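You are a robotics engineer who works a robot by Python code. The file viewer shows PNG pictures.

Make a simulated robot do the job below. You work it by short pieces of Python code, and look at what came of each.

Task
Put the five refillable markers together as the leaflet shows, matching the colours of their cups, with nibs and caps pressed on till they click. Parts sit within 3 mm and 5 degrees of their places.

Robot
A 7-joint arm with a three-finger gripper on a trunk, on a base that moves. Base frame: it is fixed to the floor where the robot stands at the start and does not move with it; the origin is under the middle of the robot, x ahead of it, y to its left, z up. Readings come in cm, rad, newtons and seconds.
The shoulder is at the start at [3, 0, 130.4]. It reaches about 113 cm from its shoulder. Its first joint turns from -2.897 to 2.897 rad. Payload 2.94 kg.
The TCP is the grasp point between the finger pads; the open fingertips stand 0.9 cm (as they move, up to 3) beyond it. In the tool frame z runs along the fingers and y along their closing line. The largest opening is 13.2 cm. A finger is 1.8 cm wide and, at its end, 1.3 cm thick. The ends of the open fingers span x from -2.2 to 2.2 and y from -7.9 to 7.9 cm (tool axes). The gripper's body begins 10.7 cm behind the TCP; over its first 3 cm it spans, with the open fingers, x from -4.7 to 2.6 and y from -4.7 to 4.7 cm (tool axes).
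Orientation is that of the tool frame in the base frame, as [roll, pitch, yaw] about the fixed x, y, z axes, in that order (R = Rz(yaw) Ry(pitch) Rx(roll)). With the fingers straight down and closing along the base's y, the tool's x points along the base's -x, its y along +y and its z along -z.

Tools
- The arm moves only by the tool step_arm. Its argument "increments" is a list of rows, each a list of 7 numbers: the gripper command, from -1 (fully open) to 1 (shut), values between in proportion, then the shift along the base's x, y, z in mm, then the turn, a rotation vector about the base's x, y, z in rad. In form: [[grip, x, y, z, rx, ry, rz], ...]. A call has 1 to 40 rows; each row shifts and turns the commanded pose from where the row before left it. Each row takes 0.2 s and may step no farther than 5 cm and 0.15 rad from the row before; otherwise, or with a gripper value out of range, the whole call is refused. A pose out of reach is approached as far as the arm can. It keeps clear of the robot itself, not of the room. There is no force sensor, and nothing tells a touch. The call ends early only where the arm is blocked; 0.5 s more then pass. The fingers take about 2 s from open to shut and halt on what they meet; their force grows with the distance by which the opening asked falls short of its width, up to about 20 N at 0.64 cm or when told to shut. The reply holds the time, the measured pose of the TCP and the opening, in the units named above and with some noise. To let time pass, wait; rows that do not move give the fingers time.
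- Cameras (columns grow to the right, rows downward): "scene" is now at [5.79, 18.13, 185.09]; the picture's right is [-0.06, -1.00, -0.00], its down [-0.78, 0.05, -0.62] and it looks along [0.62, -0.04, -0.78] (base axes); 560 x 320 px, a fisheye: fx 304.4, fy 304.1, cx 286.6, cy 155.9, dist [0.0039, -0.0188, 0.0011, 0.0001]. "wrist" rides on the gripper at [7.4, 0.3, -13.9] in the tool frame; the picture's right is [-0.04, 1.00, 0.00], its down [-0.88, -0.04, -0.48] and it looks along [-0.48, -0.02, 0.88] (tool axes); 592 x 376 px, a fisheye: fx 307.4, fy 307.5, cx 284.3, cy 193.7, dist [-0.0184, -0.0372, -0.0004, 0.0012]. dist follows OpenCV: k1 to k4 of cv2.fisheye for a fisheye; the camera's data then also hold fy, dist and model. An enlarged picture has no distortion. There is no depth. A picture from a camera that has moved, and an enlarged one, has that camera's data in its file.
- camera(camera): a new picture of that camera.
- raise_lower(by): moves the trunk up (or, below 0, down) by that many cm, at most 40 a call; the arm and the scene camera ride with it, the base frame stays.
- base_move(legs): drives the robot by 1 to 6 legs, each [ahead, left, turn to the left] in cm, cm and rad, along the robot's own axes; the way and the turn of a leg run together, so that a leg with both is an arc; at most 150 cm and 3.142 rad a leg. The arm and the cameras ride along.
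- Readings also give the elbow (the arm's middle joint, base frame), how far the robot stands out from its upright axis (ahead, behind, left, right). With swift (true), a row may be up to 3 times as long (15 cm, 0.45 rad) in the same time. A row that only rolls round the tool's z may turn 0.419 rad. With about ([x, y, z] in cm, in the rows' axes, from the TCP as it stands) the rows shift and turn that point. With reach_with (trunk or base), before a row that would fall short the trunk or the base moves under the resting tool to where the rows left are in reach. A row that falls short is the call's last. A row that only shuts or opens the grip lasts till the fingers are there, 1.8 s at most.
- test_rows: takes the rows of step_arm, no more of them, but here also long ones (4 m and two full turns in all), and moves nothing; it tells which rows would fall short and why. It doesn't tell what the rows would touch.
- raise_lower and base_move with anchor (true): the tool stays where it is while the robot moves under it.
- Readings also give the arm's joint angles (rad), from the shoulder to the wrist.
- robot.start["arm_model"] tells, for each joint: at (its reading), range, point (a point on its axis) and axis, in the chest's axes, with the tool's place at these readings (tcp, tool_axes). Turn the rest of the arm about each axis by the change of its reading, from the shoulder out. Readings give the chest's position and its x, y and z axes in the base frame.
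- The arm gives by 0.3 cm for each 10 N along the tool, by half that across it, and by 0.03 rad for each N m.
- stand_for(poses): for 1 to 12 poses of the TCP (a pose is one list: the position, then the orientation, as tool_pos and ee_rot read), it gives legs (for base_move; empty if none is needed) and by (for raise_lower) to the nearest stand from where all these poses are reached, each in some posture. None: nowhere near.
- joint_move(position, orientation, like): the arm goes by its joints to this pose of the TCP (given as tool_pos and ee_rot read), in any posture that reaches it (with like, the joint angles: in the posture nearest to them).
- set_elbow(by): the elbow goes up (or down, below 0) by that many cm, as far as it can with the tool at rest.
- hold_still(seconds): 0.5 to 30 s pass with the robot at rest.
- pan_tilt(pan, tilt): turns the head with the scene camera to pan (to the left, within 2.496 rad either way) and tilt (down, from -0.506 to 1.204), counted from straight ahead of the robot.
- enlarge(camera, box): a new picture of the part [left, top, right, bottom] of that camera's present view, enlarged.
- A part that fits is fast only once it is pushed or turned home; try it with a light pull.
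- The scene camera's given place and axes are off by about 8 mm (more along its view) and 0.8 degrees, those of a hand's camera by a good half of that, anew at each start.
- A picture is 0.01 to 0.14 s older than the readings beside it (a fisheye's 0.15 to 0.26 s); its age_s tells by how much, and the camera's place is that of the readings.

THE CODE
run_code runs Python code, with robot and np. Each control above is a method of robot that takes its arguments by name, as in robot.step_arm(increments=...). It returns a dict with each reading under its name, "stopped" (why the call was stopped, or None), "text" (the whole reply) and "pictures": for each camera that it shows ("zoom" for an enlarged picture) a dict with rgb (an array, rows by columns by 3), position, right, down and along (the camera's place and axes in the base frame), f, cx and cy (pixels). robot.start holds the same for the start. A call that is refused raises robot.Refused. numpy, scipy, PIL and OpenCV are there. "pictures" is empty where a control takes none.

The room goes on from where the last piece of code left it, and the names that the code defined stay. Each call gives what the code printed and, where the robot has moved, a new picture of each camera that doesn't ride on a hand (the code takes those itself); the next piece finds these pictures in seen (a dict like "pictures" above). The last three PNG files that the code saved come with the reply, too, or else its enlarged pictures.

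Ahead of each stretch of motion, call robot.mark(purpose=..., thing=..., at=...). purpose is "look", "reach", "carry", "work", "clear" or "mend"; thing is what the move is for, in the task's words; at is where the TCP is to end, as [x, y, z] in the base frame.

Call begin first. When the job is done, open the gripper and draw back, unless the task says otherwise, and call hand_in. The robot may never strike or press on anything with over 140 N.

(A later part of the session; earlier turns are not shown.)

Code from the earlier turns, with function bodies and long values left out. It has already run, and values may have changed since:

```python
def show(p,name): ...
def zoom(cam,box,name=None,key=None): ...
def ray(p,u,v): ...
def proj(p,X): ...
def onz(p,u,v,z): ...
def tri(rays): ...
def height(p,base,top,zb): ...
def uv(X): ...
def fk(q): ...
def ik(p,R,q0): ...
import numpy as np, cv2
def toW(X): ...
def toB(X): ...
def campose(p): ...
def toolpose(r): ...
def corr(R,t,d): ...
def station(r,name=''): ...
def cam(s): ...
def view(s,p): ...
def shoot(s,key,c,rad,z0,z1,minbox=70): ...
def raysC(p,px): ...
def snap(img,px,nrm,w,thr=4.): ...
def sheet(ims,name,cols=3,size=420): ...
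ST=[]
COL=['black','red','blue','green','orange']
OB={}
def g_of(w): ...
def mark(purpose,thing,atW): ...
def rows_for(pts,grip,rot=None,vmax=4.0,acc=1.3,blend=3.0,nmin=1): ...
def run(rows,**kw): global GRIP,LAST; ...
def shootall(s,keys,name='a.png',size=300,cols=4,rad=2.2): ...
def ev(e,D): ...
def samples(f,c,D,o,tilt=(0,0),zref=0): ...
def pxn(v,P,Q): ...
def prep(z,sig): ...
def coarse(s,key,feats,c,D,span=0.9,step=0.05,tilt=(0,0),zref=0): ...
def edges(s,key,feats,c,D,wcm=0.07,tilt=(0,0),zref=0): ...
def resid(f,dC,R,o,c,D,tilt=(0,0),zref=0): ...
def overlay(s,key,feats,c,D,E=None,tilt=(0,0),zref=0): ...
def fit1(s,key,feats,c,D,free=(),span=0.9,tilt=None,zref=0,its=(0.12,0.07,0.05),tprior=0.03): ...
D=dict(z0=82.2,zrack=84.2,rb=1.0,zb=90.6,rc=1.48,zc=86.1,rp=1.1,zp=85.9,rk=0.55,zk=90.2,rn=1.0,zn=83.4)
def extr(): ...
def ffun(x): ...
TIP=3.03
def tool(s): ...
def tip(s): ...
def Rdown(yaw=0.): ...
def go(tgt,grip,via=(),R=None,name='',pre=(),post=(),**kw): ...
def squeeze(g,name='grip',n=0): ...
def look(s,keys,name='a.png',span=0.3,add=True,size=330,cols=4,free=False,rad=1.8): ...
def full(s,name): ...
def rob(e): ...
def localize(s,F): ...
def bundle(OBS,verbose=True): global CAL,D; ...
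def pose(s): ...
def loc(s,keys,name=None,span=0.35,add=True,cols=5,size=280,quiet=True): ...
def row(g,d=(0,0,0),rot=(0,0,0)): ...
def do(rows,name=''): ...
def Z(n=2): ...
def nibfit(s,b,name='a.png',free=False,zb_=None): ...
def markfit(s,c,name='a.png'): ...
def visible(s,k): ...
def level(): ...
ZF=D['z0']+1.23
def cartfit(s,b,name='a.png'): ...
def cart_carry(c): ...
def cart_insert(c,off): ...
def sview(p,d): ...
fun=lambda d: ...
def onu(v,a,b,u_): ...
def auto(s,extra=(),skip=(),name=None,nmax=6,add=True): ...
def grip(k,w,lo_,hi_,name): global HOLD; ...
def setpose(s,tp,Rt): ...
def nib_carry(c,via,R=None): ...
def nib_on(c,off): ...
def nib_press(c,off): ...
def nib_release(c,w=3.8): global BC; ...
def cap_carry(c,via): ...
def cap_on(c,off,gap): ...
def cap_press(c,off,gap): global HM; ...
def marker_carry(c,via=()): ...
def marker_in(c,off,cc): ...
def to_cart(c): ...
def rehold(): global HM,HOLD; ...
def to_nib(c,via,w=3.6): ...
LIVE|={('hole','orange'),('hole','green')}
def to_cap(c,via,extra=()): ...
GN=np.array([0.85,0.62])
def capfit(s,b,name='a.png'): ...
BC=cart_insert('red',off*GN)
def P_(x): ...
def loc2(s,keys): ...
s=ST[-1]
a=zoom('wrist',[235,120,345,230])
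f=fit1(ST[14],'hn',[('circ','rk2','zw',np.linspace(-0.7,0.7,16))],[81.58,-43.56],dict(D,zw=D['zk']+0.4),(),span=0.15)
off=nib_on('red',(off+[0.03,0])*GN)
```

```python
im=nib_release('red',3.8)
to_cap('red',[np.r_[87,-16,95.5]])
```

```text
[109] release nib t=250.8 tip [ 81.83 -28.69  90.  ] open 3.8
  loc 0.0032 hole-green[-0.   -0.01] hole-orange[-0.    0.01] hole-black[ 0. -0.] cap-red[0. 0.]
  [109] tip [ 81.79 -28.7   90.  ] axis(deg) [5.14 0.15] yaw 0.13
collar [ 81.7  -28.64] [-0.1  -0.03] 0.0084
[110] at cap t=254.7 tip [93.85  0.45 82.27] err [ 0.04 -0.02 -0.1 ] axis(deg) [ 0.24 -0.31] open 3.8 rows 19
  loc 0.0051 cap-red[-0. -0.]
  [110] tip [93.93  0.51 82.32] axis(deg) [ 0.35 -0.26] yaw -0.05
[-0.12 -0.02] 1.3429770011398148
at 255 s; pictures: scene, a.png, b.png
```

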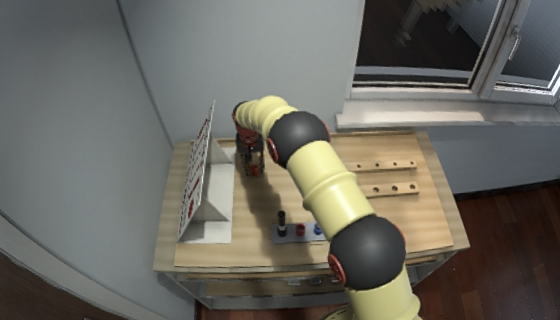

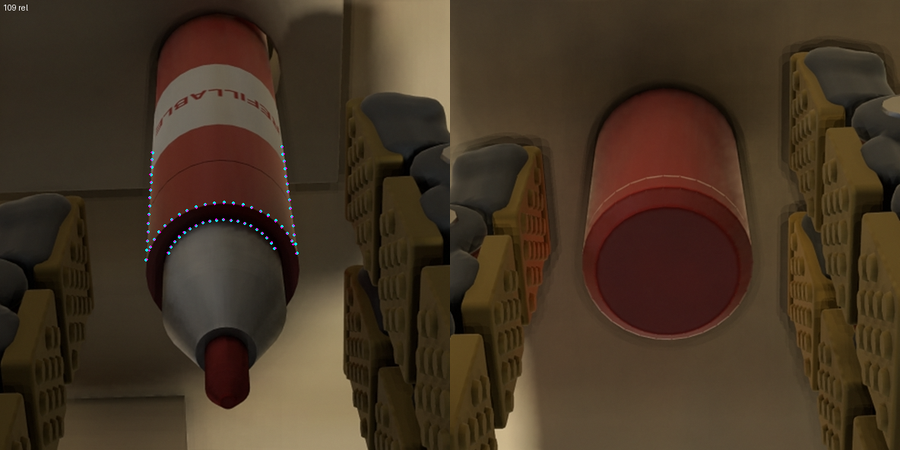

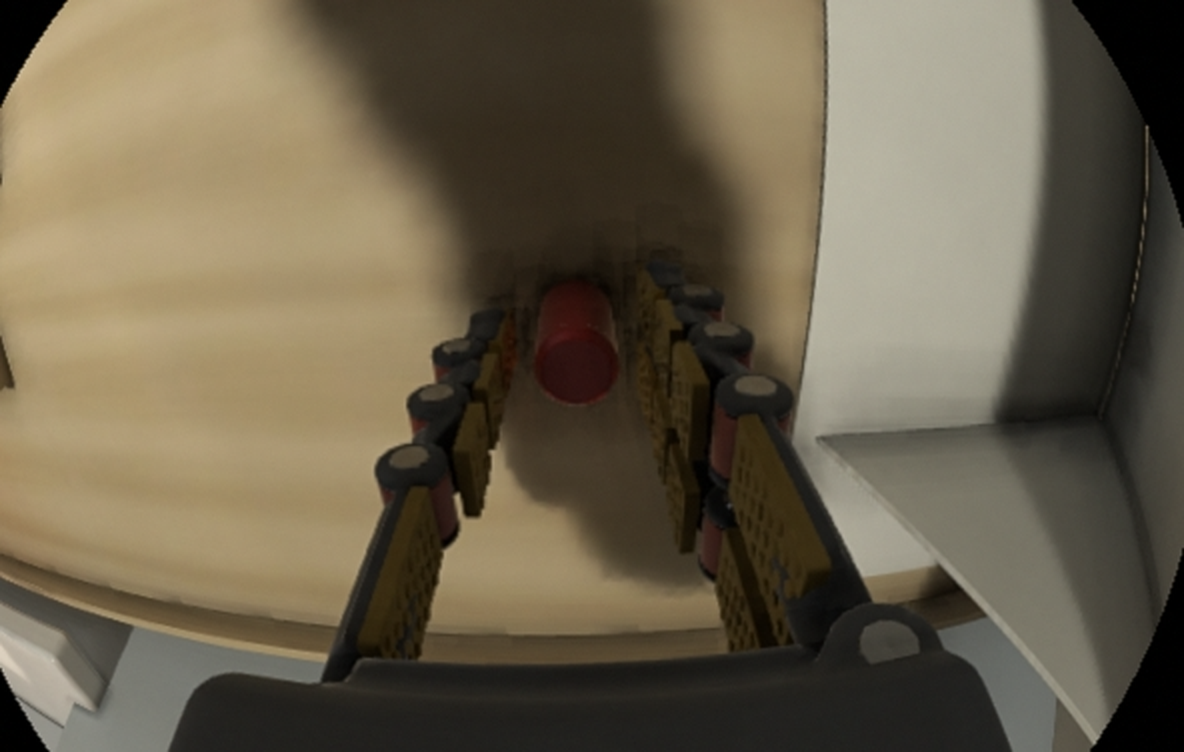

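```python
off,gap=cap_carry('red',[np.r_[88,-13,96]])
```

```text
[111] grip cap t=256.3 tip [93.83  0.42 82.31] open 2.22
  no landmarks
HOLD 1.34 -0.0
[112] cap over nib t=259.8 tip [ 81.71 -28.57  95.97] err [0.01 0.11 0.09] axis(deg) [ 0.28 -0.05] open 2.22 rows 17
  loc 0.0051 hole-green[-0. -0.] hole-orange[-0.    0.01] hole-black[0. 0.] hole-blue[-0.   -0.01]
  [112] tip [ 81.7  -28.68  95.96] axis(deg) [ 0.26 -0.11] yaw -0.14
cap [ 81.74 -28.65] rel tip [0.05 0.03] zlo 94.61 seat 90.86 0.0032 | collar [ 81.69 -28.63] 0.01 | need [-0.05  0.01]
at 260 s; pictures: scene, a.png
```

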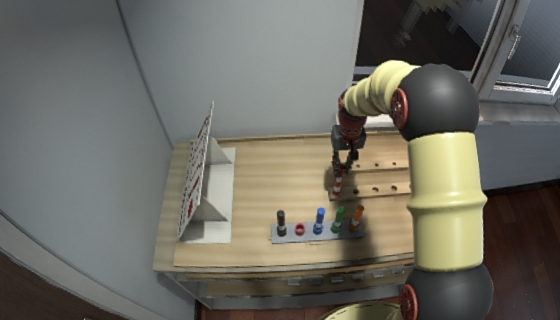

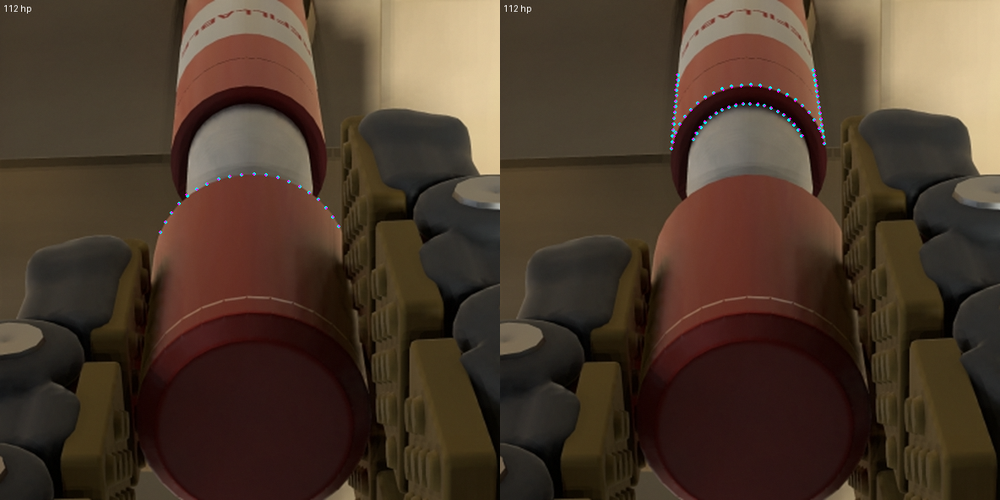

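```python
off,gap=cap_on('red',off*GN,gap)
off=np.array([81.70,-28.63])-(tip(ST[-1])[:2]+[0.05,0.03]); print('by hand pose',off)
cap_press('red',off*GN,gap)
```

```text
[113] cap on t=261.5 tip [ 81.6  -28.74  92.98] open 2.22
  loc 0.0046 hole-green[ 0. -0.] hole-orange[-0.    0.01] hole-black[-0. -0.] hole-blue[0. 0.]
  [113] tip [ 81.64 -28.72  92.98] axis(deg) [ 0.33 -0.03] yaw -0.12
cap [ 81.69 -28.68] rel tip [0.04 0.03] zlo 91.64 seat 90.86 0.0018 | collar [ 81.69 -28.64] 0.0054 | need [0.   0.04]
by hand pose [0.01 0.06]
[114] cap press t=263.2 tip [ 81.85 -28.61  92.02] open 2.2
  loc 0.0053 hole-green[-0.   -0.01] hole-orange[-0.    0.01] hole-black[0. 0.] hole-blue[ 0. -0.]
  [114] tip [ 81.88 -28.65  92.13] axis(deg) [ 0.49 -0.22] yaw -0.15
gap -0.08
[115] cap pull t=264.5 tip [ 81.65 -28.62  92.93] open 2.2
  loc 0.0045 hole-green[ 0. -0.] hole-orange[-0.    0.01] hole-black[-0.01 -0.  ] hole-blue[ 0. -0.]
  [115] tip [ 81.67 -28.55  92.93] axis(deg) [ 0.42 -0.09] yaw -0.13
lifted 0.72
at 265 s; pictures: scene, a.png, b.png
```

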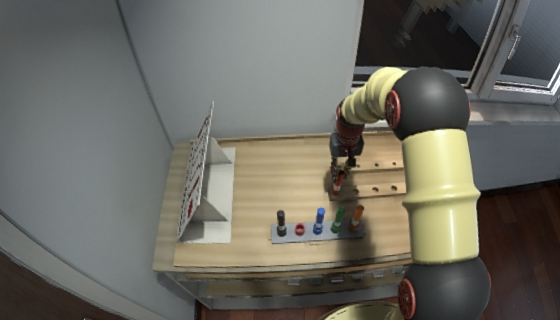

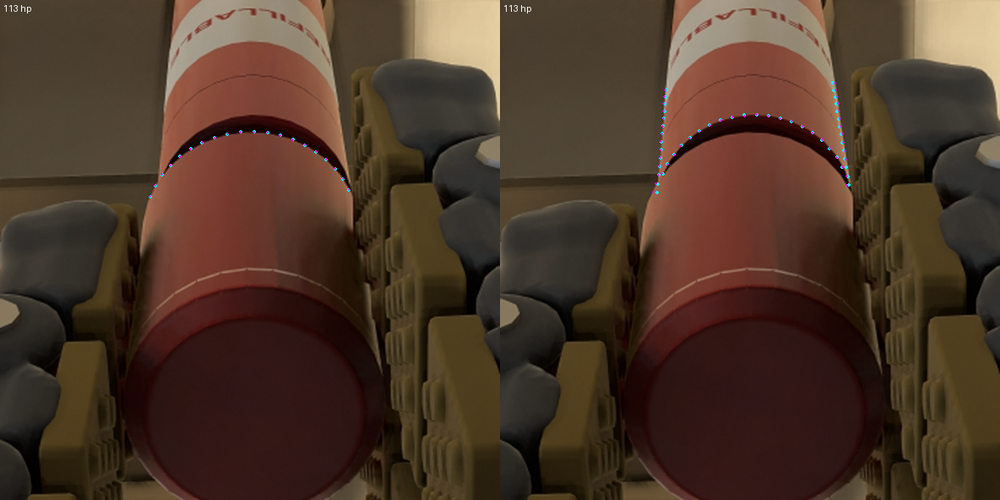

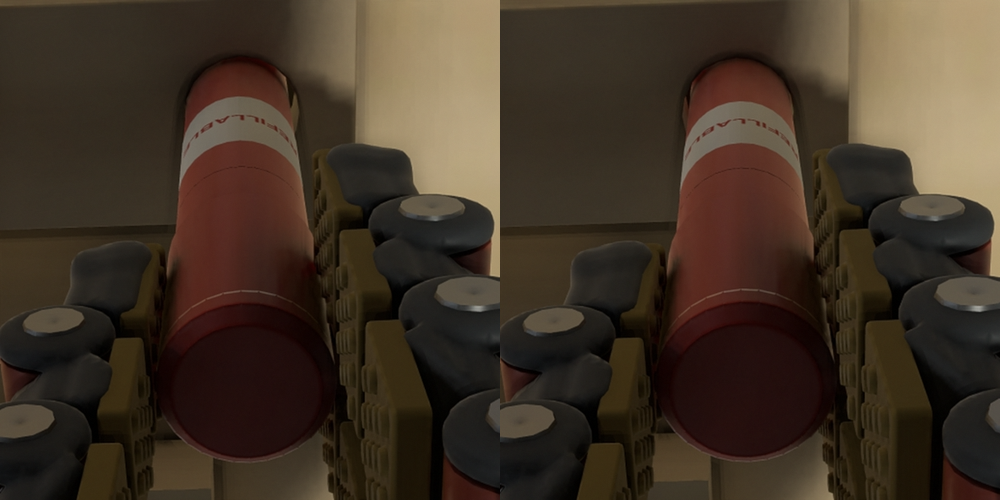

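```python
rehold(); LIVE.add(('hole','red')); OB['hole','red']=OB['bar','red'].copy()
off,cc=marker_carry('red',[np.r_[75,-15.5,98.5]])
```

```text
HM 11.167407204221039 HOLD 1.2822903096465872
[116] marker over cup t=267.4 tip [ 67.94 -14.47  97.21] err [ 0.01 -0.02 -0.05] axis(deg) [ 0.02 -0.09] open 2.2 rows 14
  loc 0.0049 hole-green[ 0. -0.] hole-orange[0.   0.01] hole-black[-0.01 -0.01] hole-blue[ 0. -0.]
  [116] tip [ 67.91 -14.52  97.21] axis(deg) [-0.  -0.2] yaw -0.22
foot [ 67.81 -14.48] rel tip [-0.1   0.04] tilt deg [-0.71  0.02] zlo 86.05 0.0025 | cup [ 67.96 -14.44] [ 0.07 -0.02] 0.0013 | need [0.15 0.05]
at 267 s; pictures: scene, a.png
```

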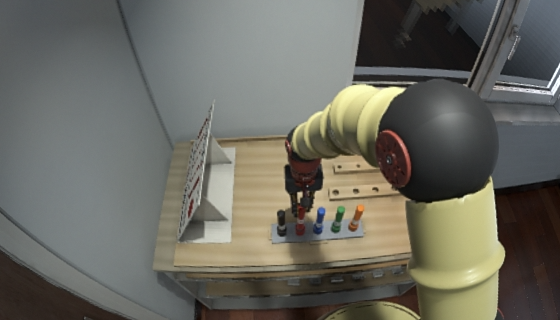

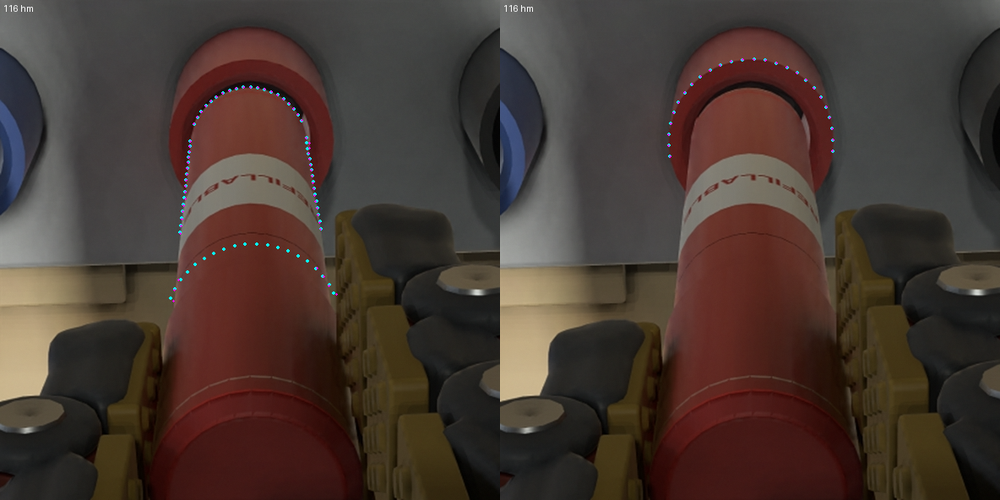

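```python
marker_in('red',(off-[0.04,0])*GN,cc)
p0=tip(ST[-1]); tg=np.array([56,-20.5,101.])
mark('clear','red marker',tg+[0,0,TIP])
rows=rows_for([np.array([0,0,7.]),tg-p0],GRIP,blend=2.5,acc=1.1)
zc_=np.cumsum([r_[3] for r_ in rows])/10
for r_,z_ in zip(rows,zc_):
    if z_>5.5: r_[0]=-1.0
s=do(rows+[row(-1)]*5,'drawn back'); print(LAST['text'])
full(s,'a.png'); zoom('scene',[260,195,375,255],'c.png');
```

```text
[117] marker in t=269.7 tip [ 68.08 -14.43  93.34] open 2.2
  loc 0.0053 hole-green[-0.  0.] hole-orange[0.   0.01] hole-black[-0.   -0.01]
  [117] tip [ 68.07 -14.49  93.34] axis(deg) [ 0.15 -0.25] yaw -0.23
foot above floor -0.04
[118] release marker t=270.9 tip [ 68.06 -14.42  93.37] open 3.42
  loc 0.0043 hole-green[0. 0.] hole-orange[0. 0.] hole-black[-0.   -0.01]
  [118] tip [ 68.03 -14.46  93.35] axis(deg) [ 0.05 -0.25] yaw -0.19
[119] drawn back t=273.8 tip [ 55.92 -20.3  100.98] open 13.21
time: 273.8
tool_pos: [59.33, 5.12, 104.12]
ee_rot: [-3.14, 0.002, -2.706]
opening: 13.21
joint angles: [-0.209, -0.298, 0.646, 2.147, -0.002, 0.642, 0.211]
elbow: [36.53, -12.21, 161.43]
joints allow a turn about the tool's z of: [2.793, -3.142]
trunk travel left (down, up): [-26.8, 27.2]
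robot x, y, heading: [29.61, -16.28, 0.434]
stands out: [41.7, 30.0, 27.4, 27.0]
chest position: [30.03, -16.03, 120.43]
chest axes: [[0.9065, 0.4221, -0.0023], [-0.4221, 0.9065, -0.0013], [0.0015, 0.0022, 1.0]]
head pan, tilt: [-0.063, 0.892]
at 274 s; pictures: scene, b.png, a.png, c.png
```

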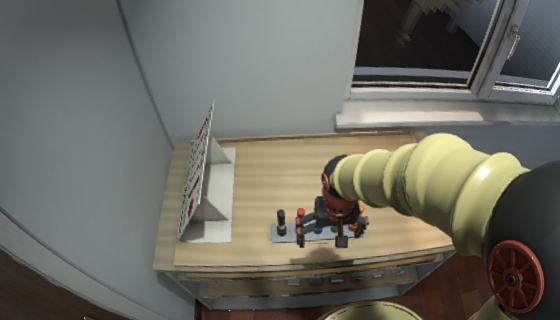

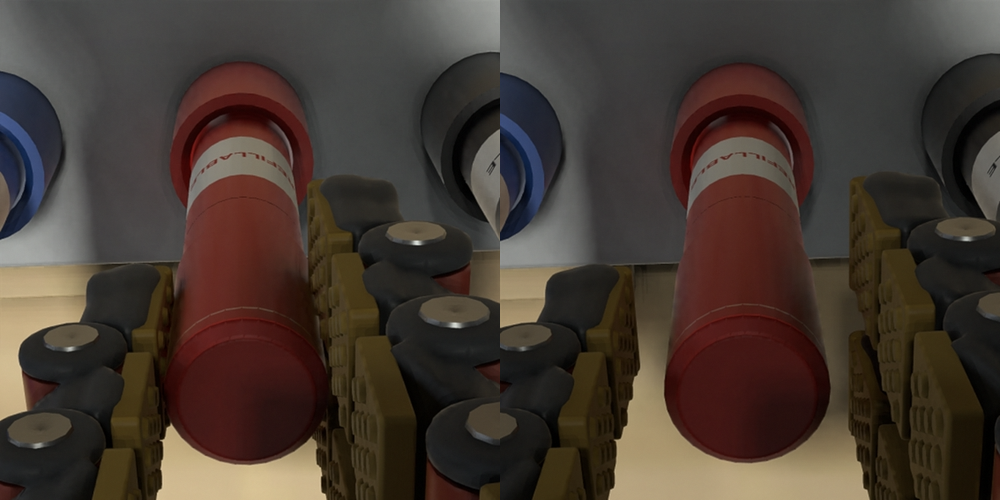

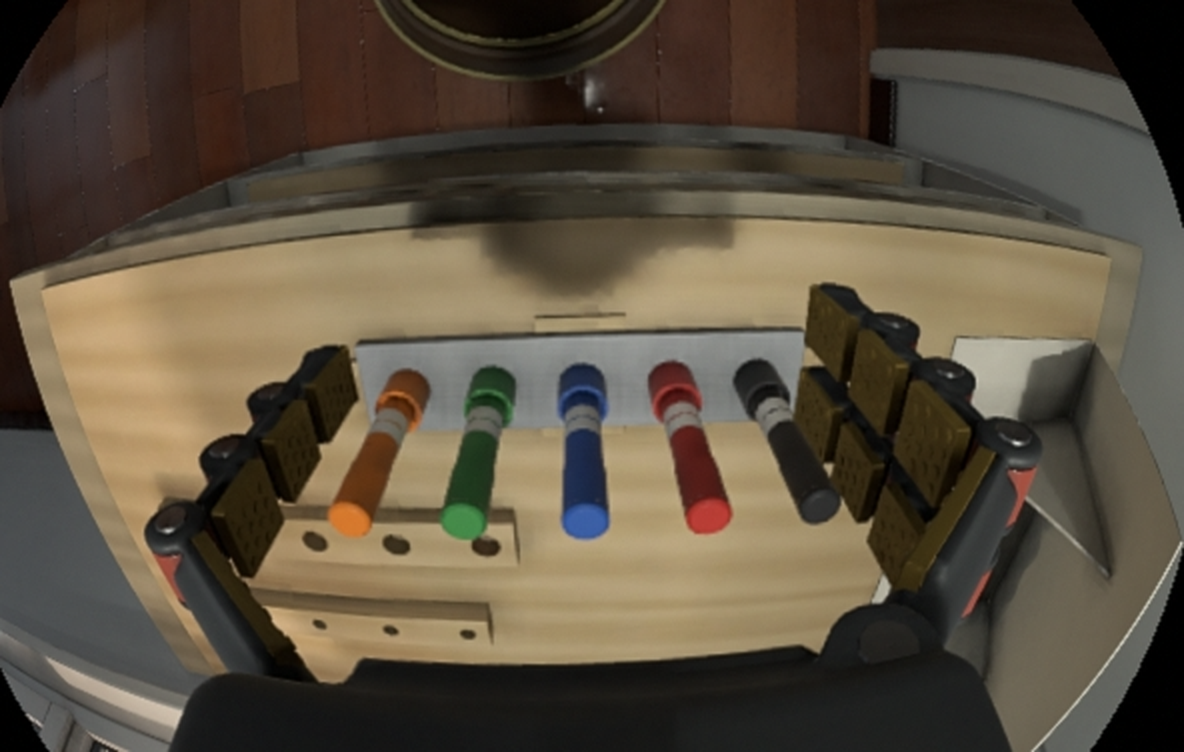

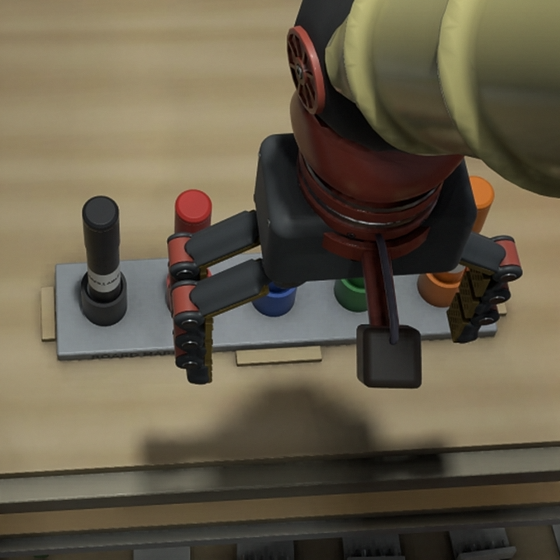

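```python
s=ST[-1]; FC=[('circ','rc','zf','near'),('side','rc','zc-2.6','zc-0.3'),('circ','rc','zc',np.linspace(-1.6,1.6,22))]; D['zf']=ZF
F={}
for c in COL:
    k=('cup',c); shoot(s,k,OB[k],2.0,ZF,96.3,minbox=50); F[k]=fit1(s,k,FC,OB[k],D,(),span=0.35)
print(localize(s,F)); pose(s); ims=[]
zj=ZF+D['zb']+D['zn']-2*D['z0']; DD=dict(D,zj=zj,zt=zj+D['zp']-D['z0'],zseam=ZF+D['zb']-D['z0'])
FM=[('circ','rp','zt','far'),('side','rp','zj+0.3','zt-0.3'),('side','rb','zc+1.5','zj-0.8'),('circ','rb','zseam','near')]
for c in COL:
    k=('cup',c); fc=fit1(s,k,FC,OB[k],D,(),span=0); f=fit1(s,k,FM,fc['c'],DD,(),span=0.3,tilt=(0,0),zref=DD['zt'],tprior=0.05)
    print(c,'cup moved',fc['c']-OB[k],'| cap top off cup axis (mm)',10*(f['c']-fc['c']),'lean deg',np.degrees(f['tilt']),round(f['rms'],4))
    ims.append(overlay(s,k,FM,f['c'],DD,None,f['tilt'],DD['zt']))
sheet(ims,'a.png',3,480); zoom('wrist',[160,165,425,285],'b.png'); zoom('scene',[160,90,300,270],'c.png');
```

```text
0.00380731938820648
  [119] tip [ 55.89 -20.48 101.07] axis(deg) [ 0.06 -0.2 ] yaw -0.04
black cup moved [ 0.   -0.01] | cap top off cup axis (mm) [-0.02 -0.44] lean deg [0.01 0.08] 0.006
red cup moved [-0.  0.] | cap top off cup axis (mm) [1.22 0.33] lean deg [1.   0.38] 0.0033
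blue cup moved [-0.    0.01] | cap top off cup axis (mm) [ 1.12 -0.38] lean deg [1.02 0.09] 0.0028
green cup moved [-0. -0.] | cap top off cup axis (mm) [ 0.07 -0.24] lean deg [ 1.02 -0.18] 0.0034
orange cup moved [ 0. -0.] | cap top off cup axis (mm) [ 0.   -0.62] lean deg [0.19 0.04] 0.005
at 274 s; pictures: a.png, b.png, c.png
```

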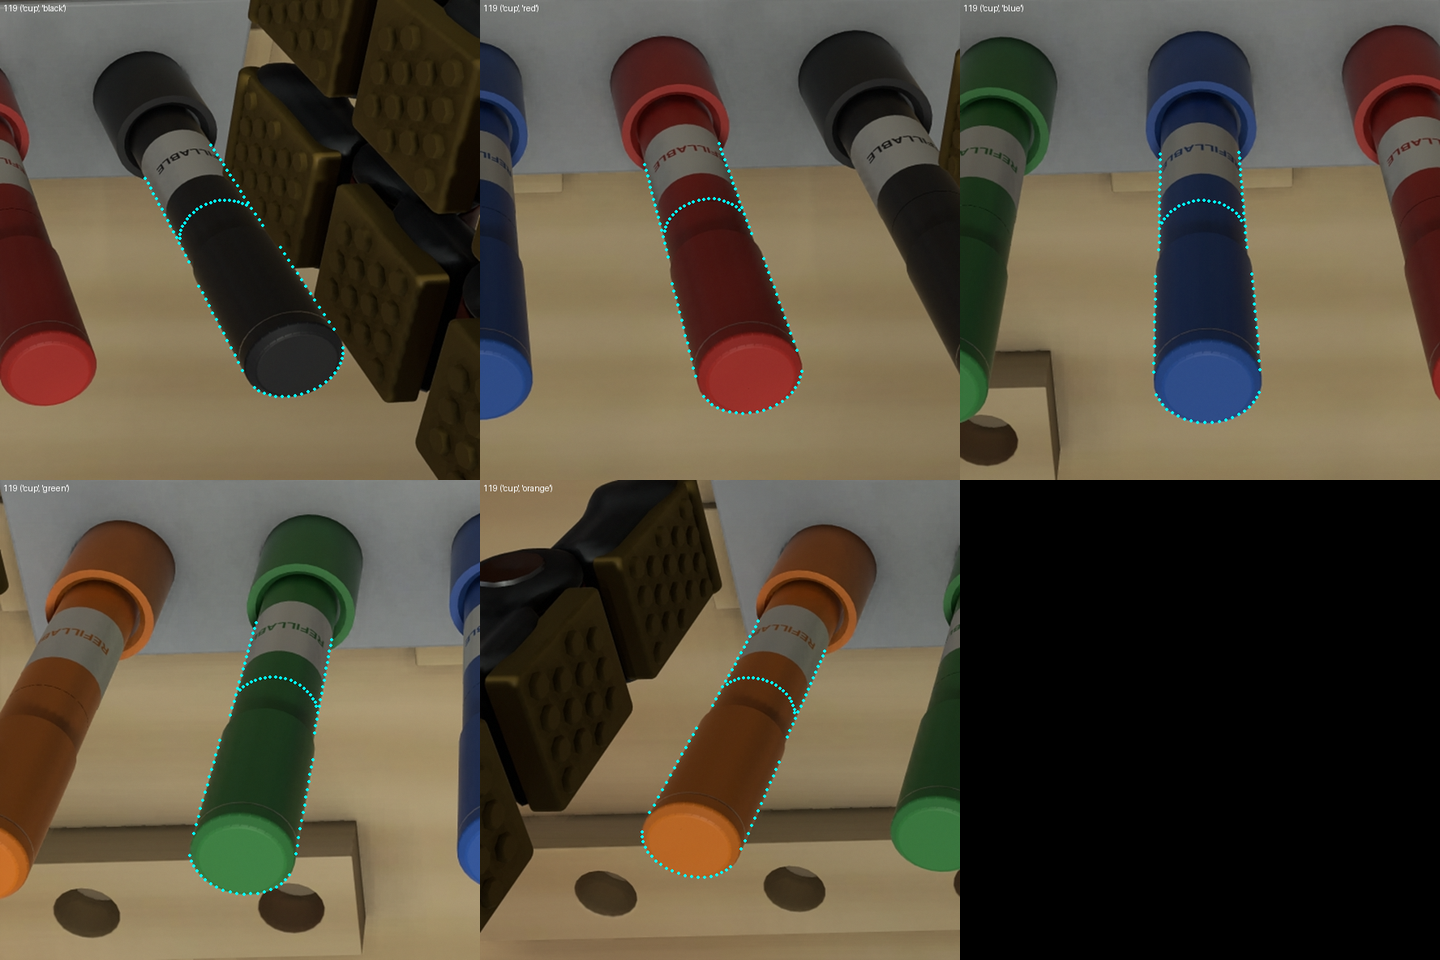

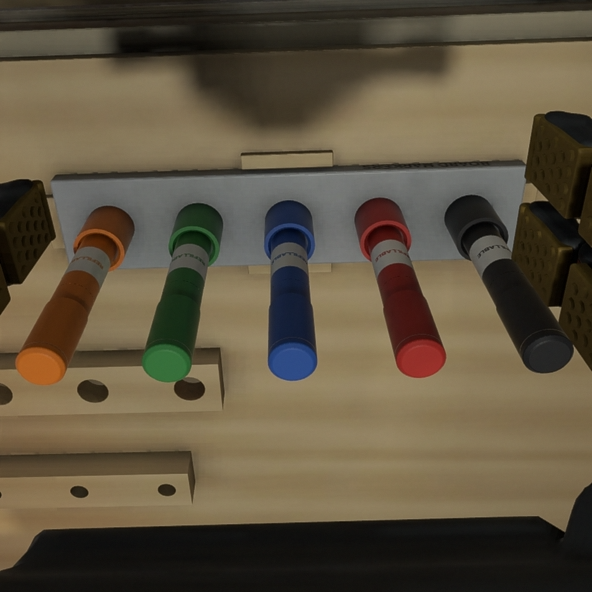

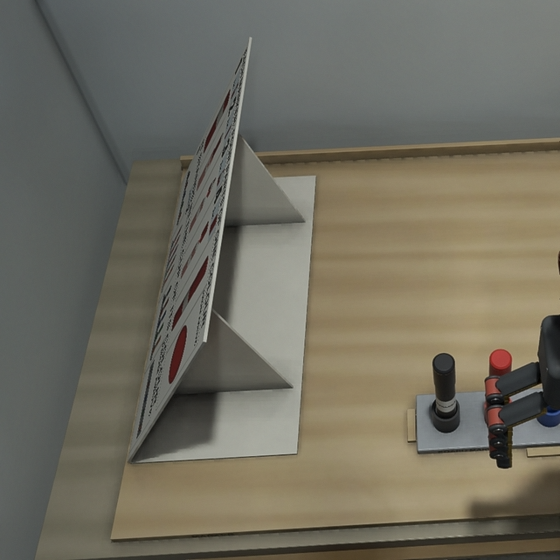

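Request:
hand_in()

```text
Handed in.
```

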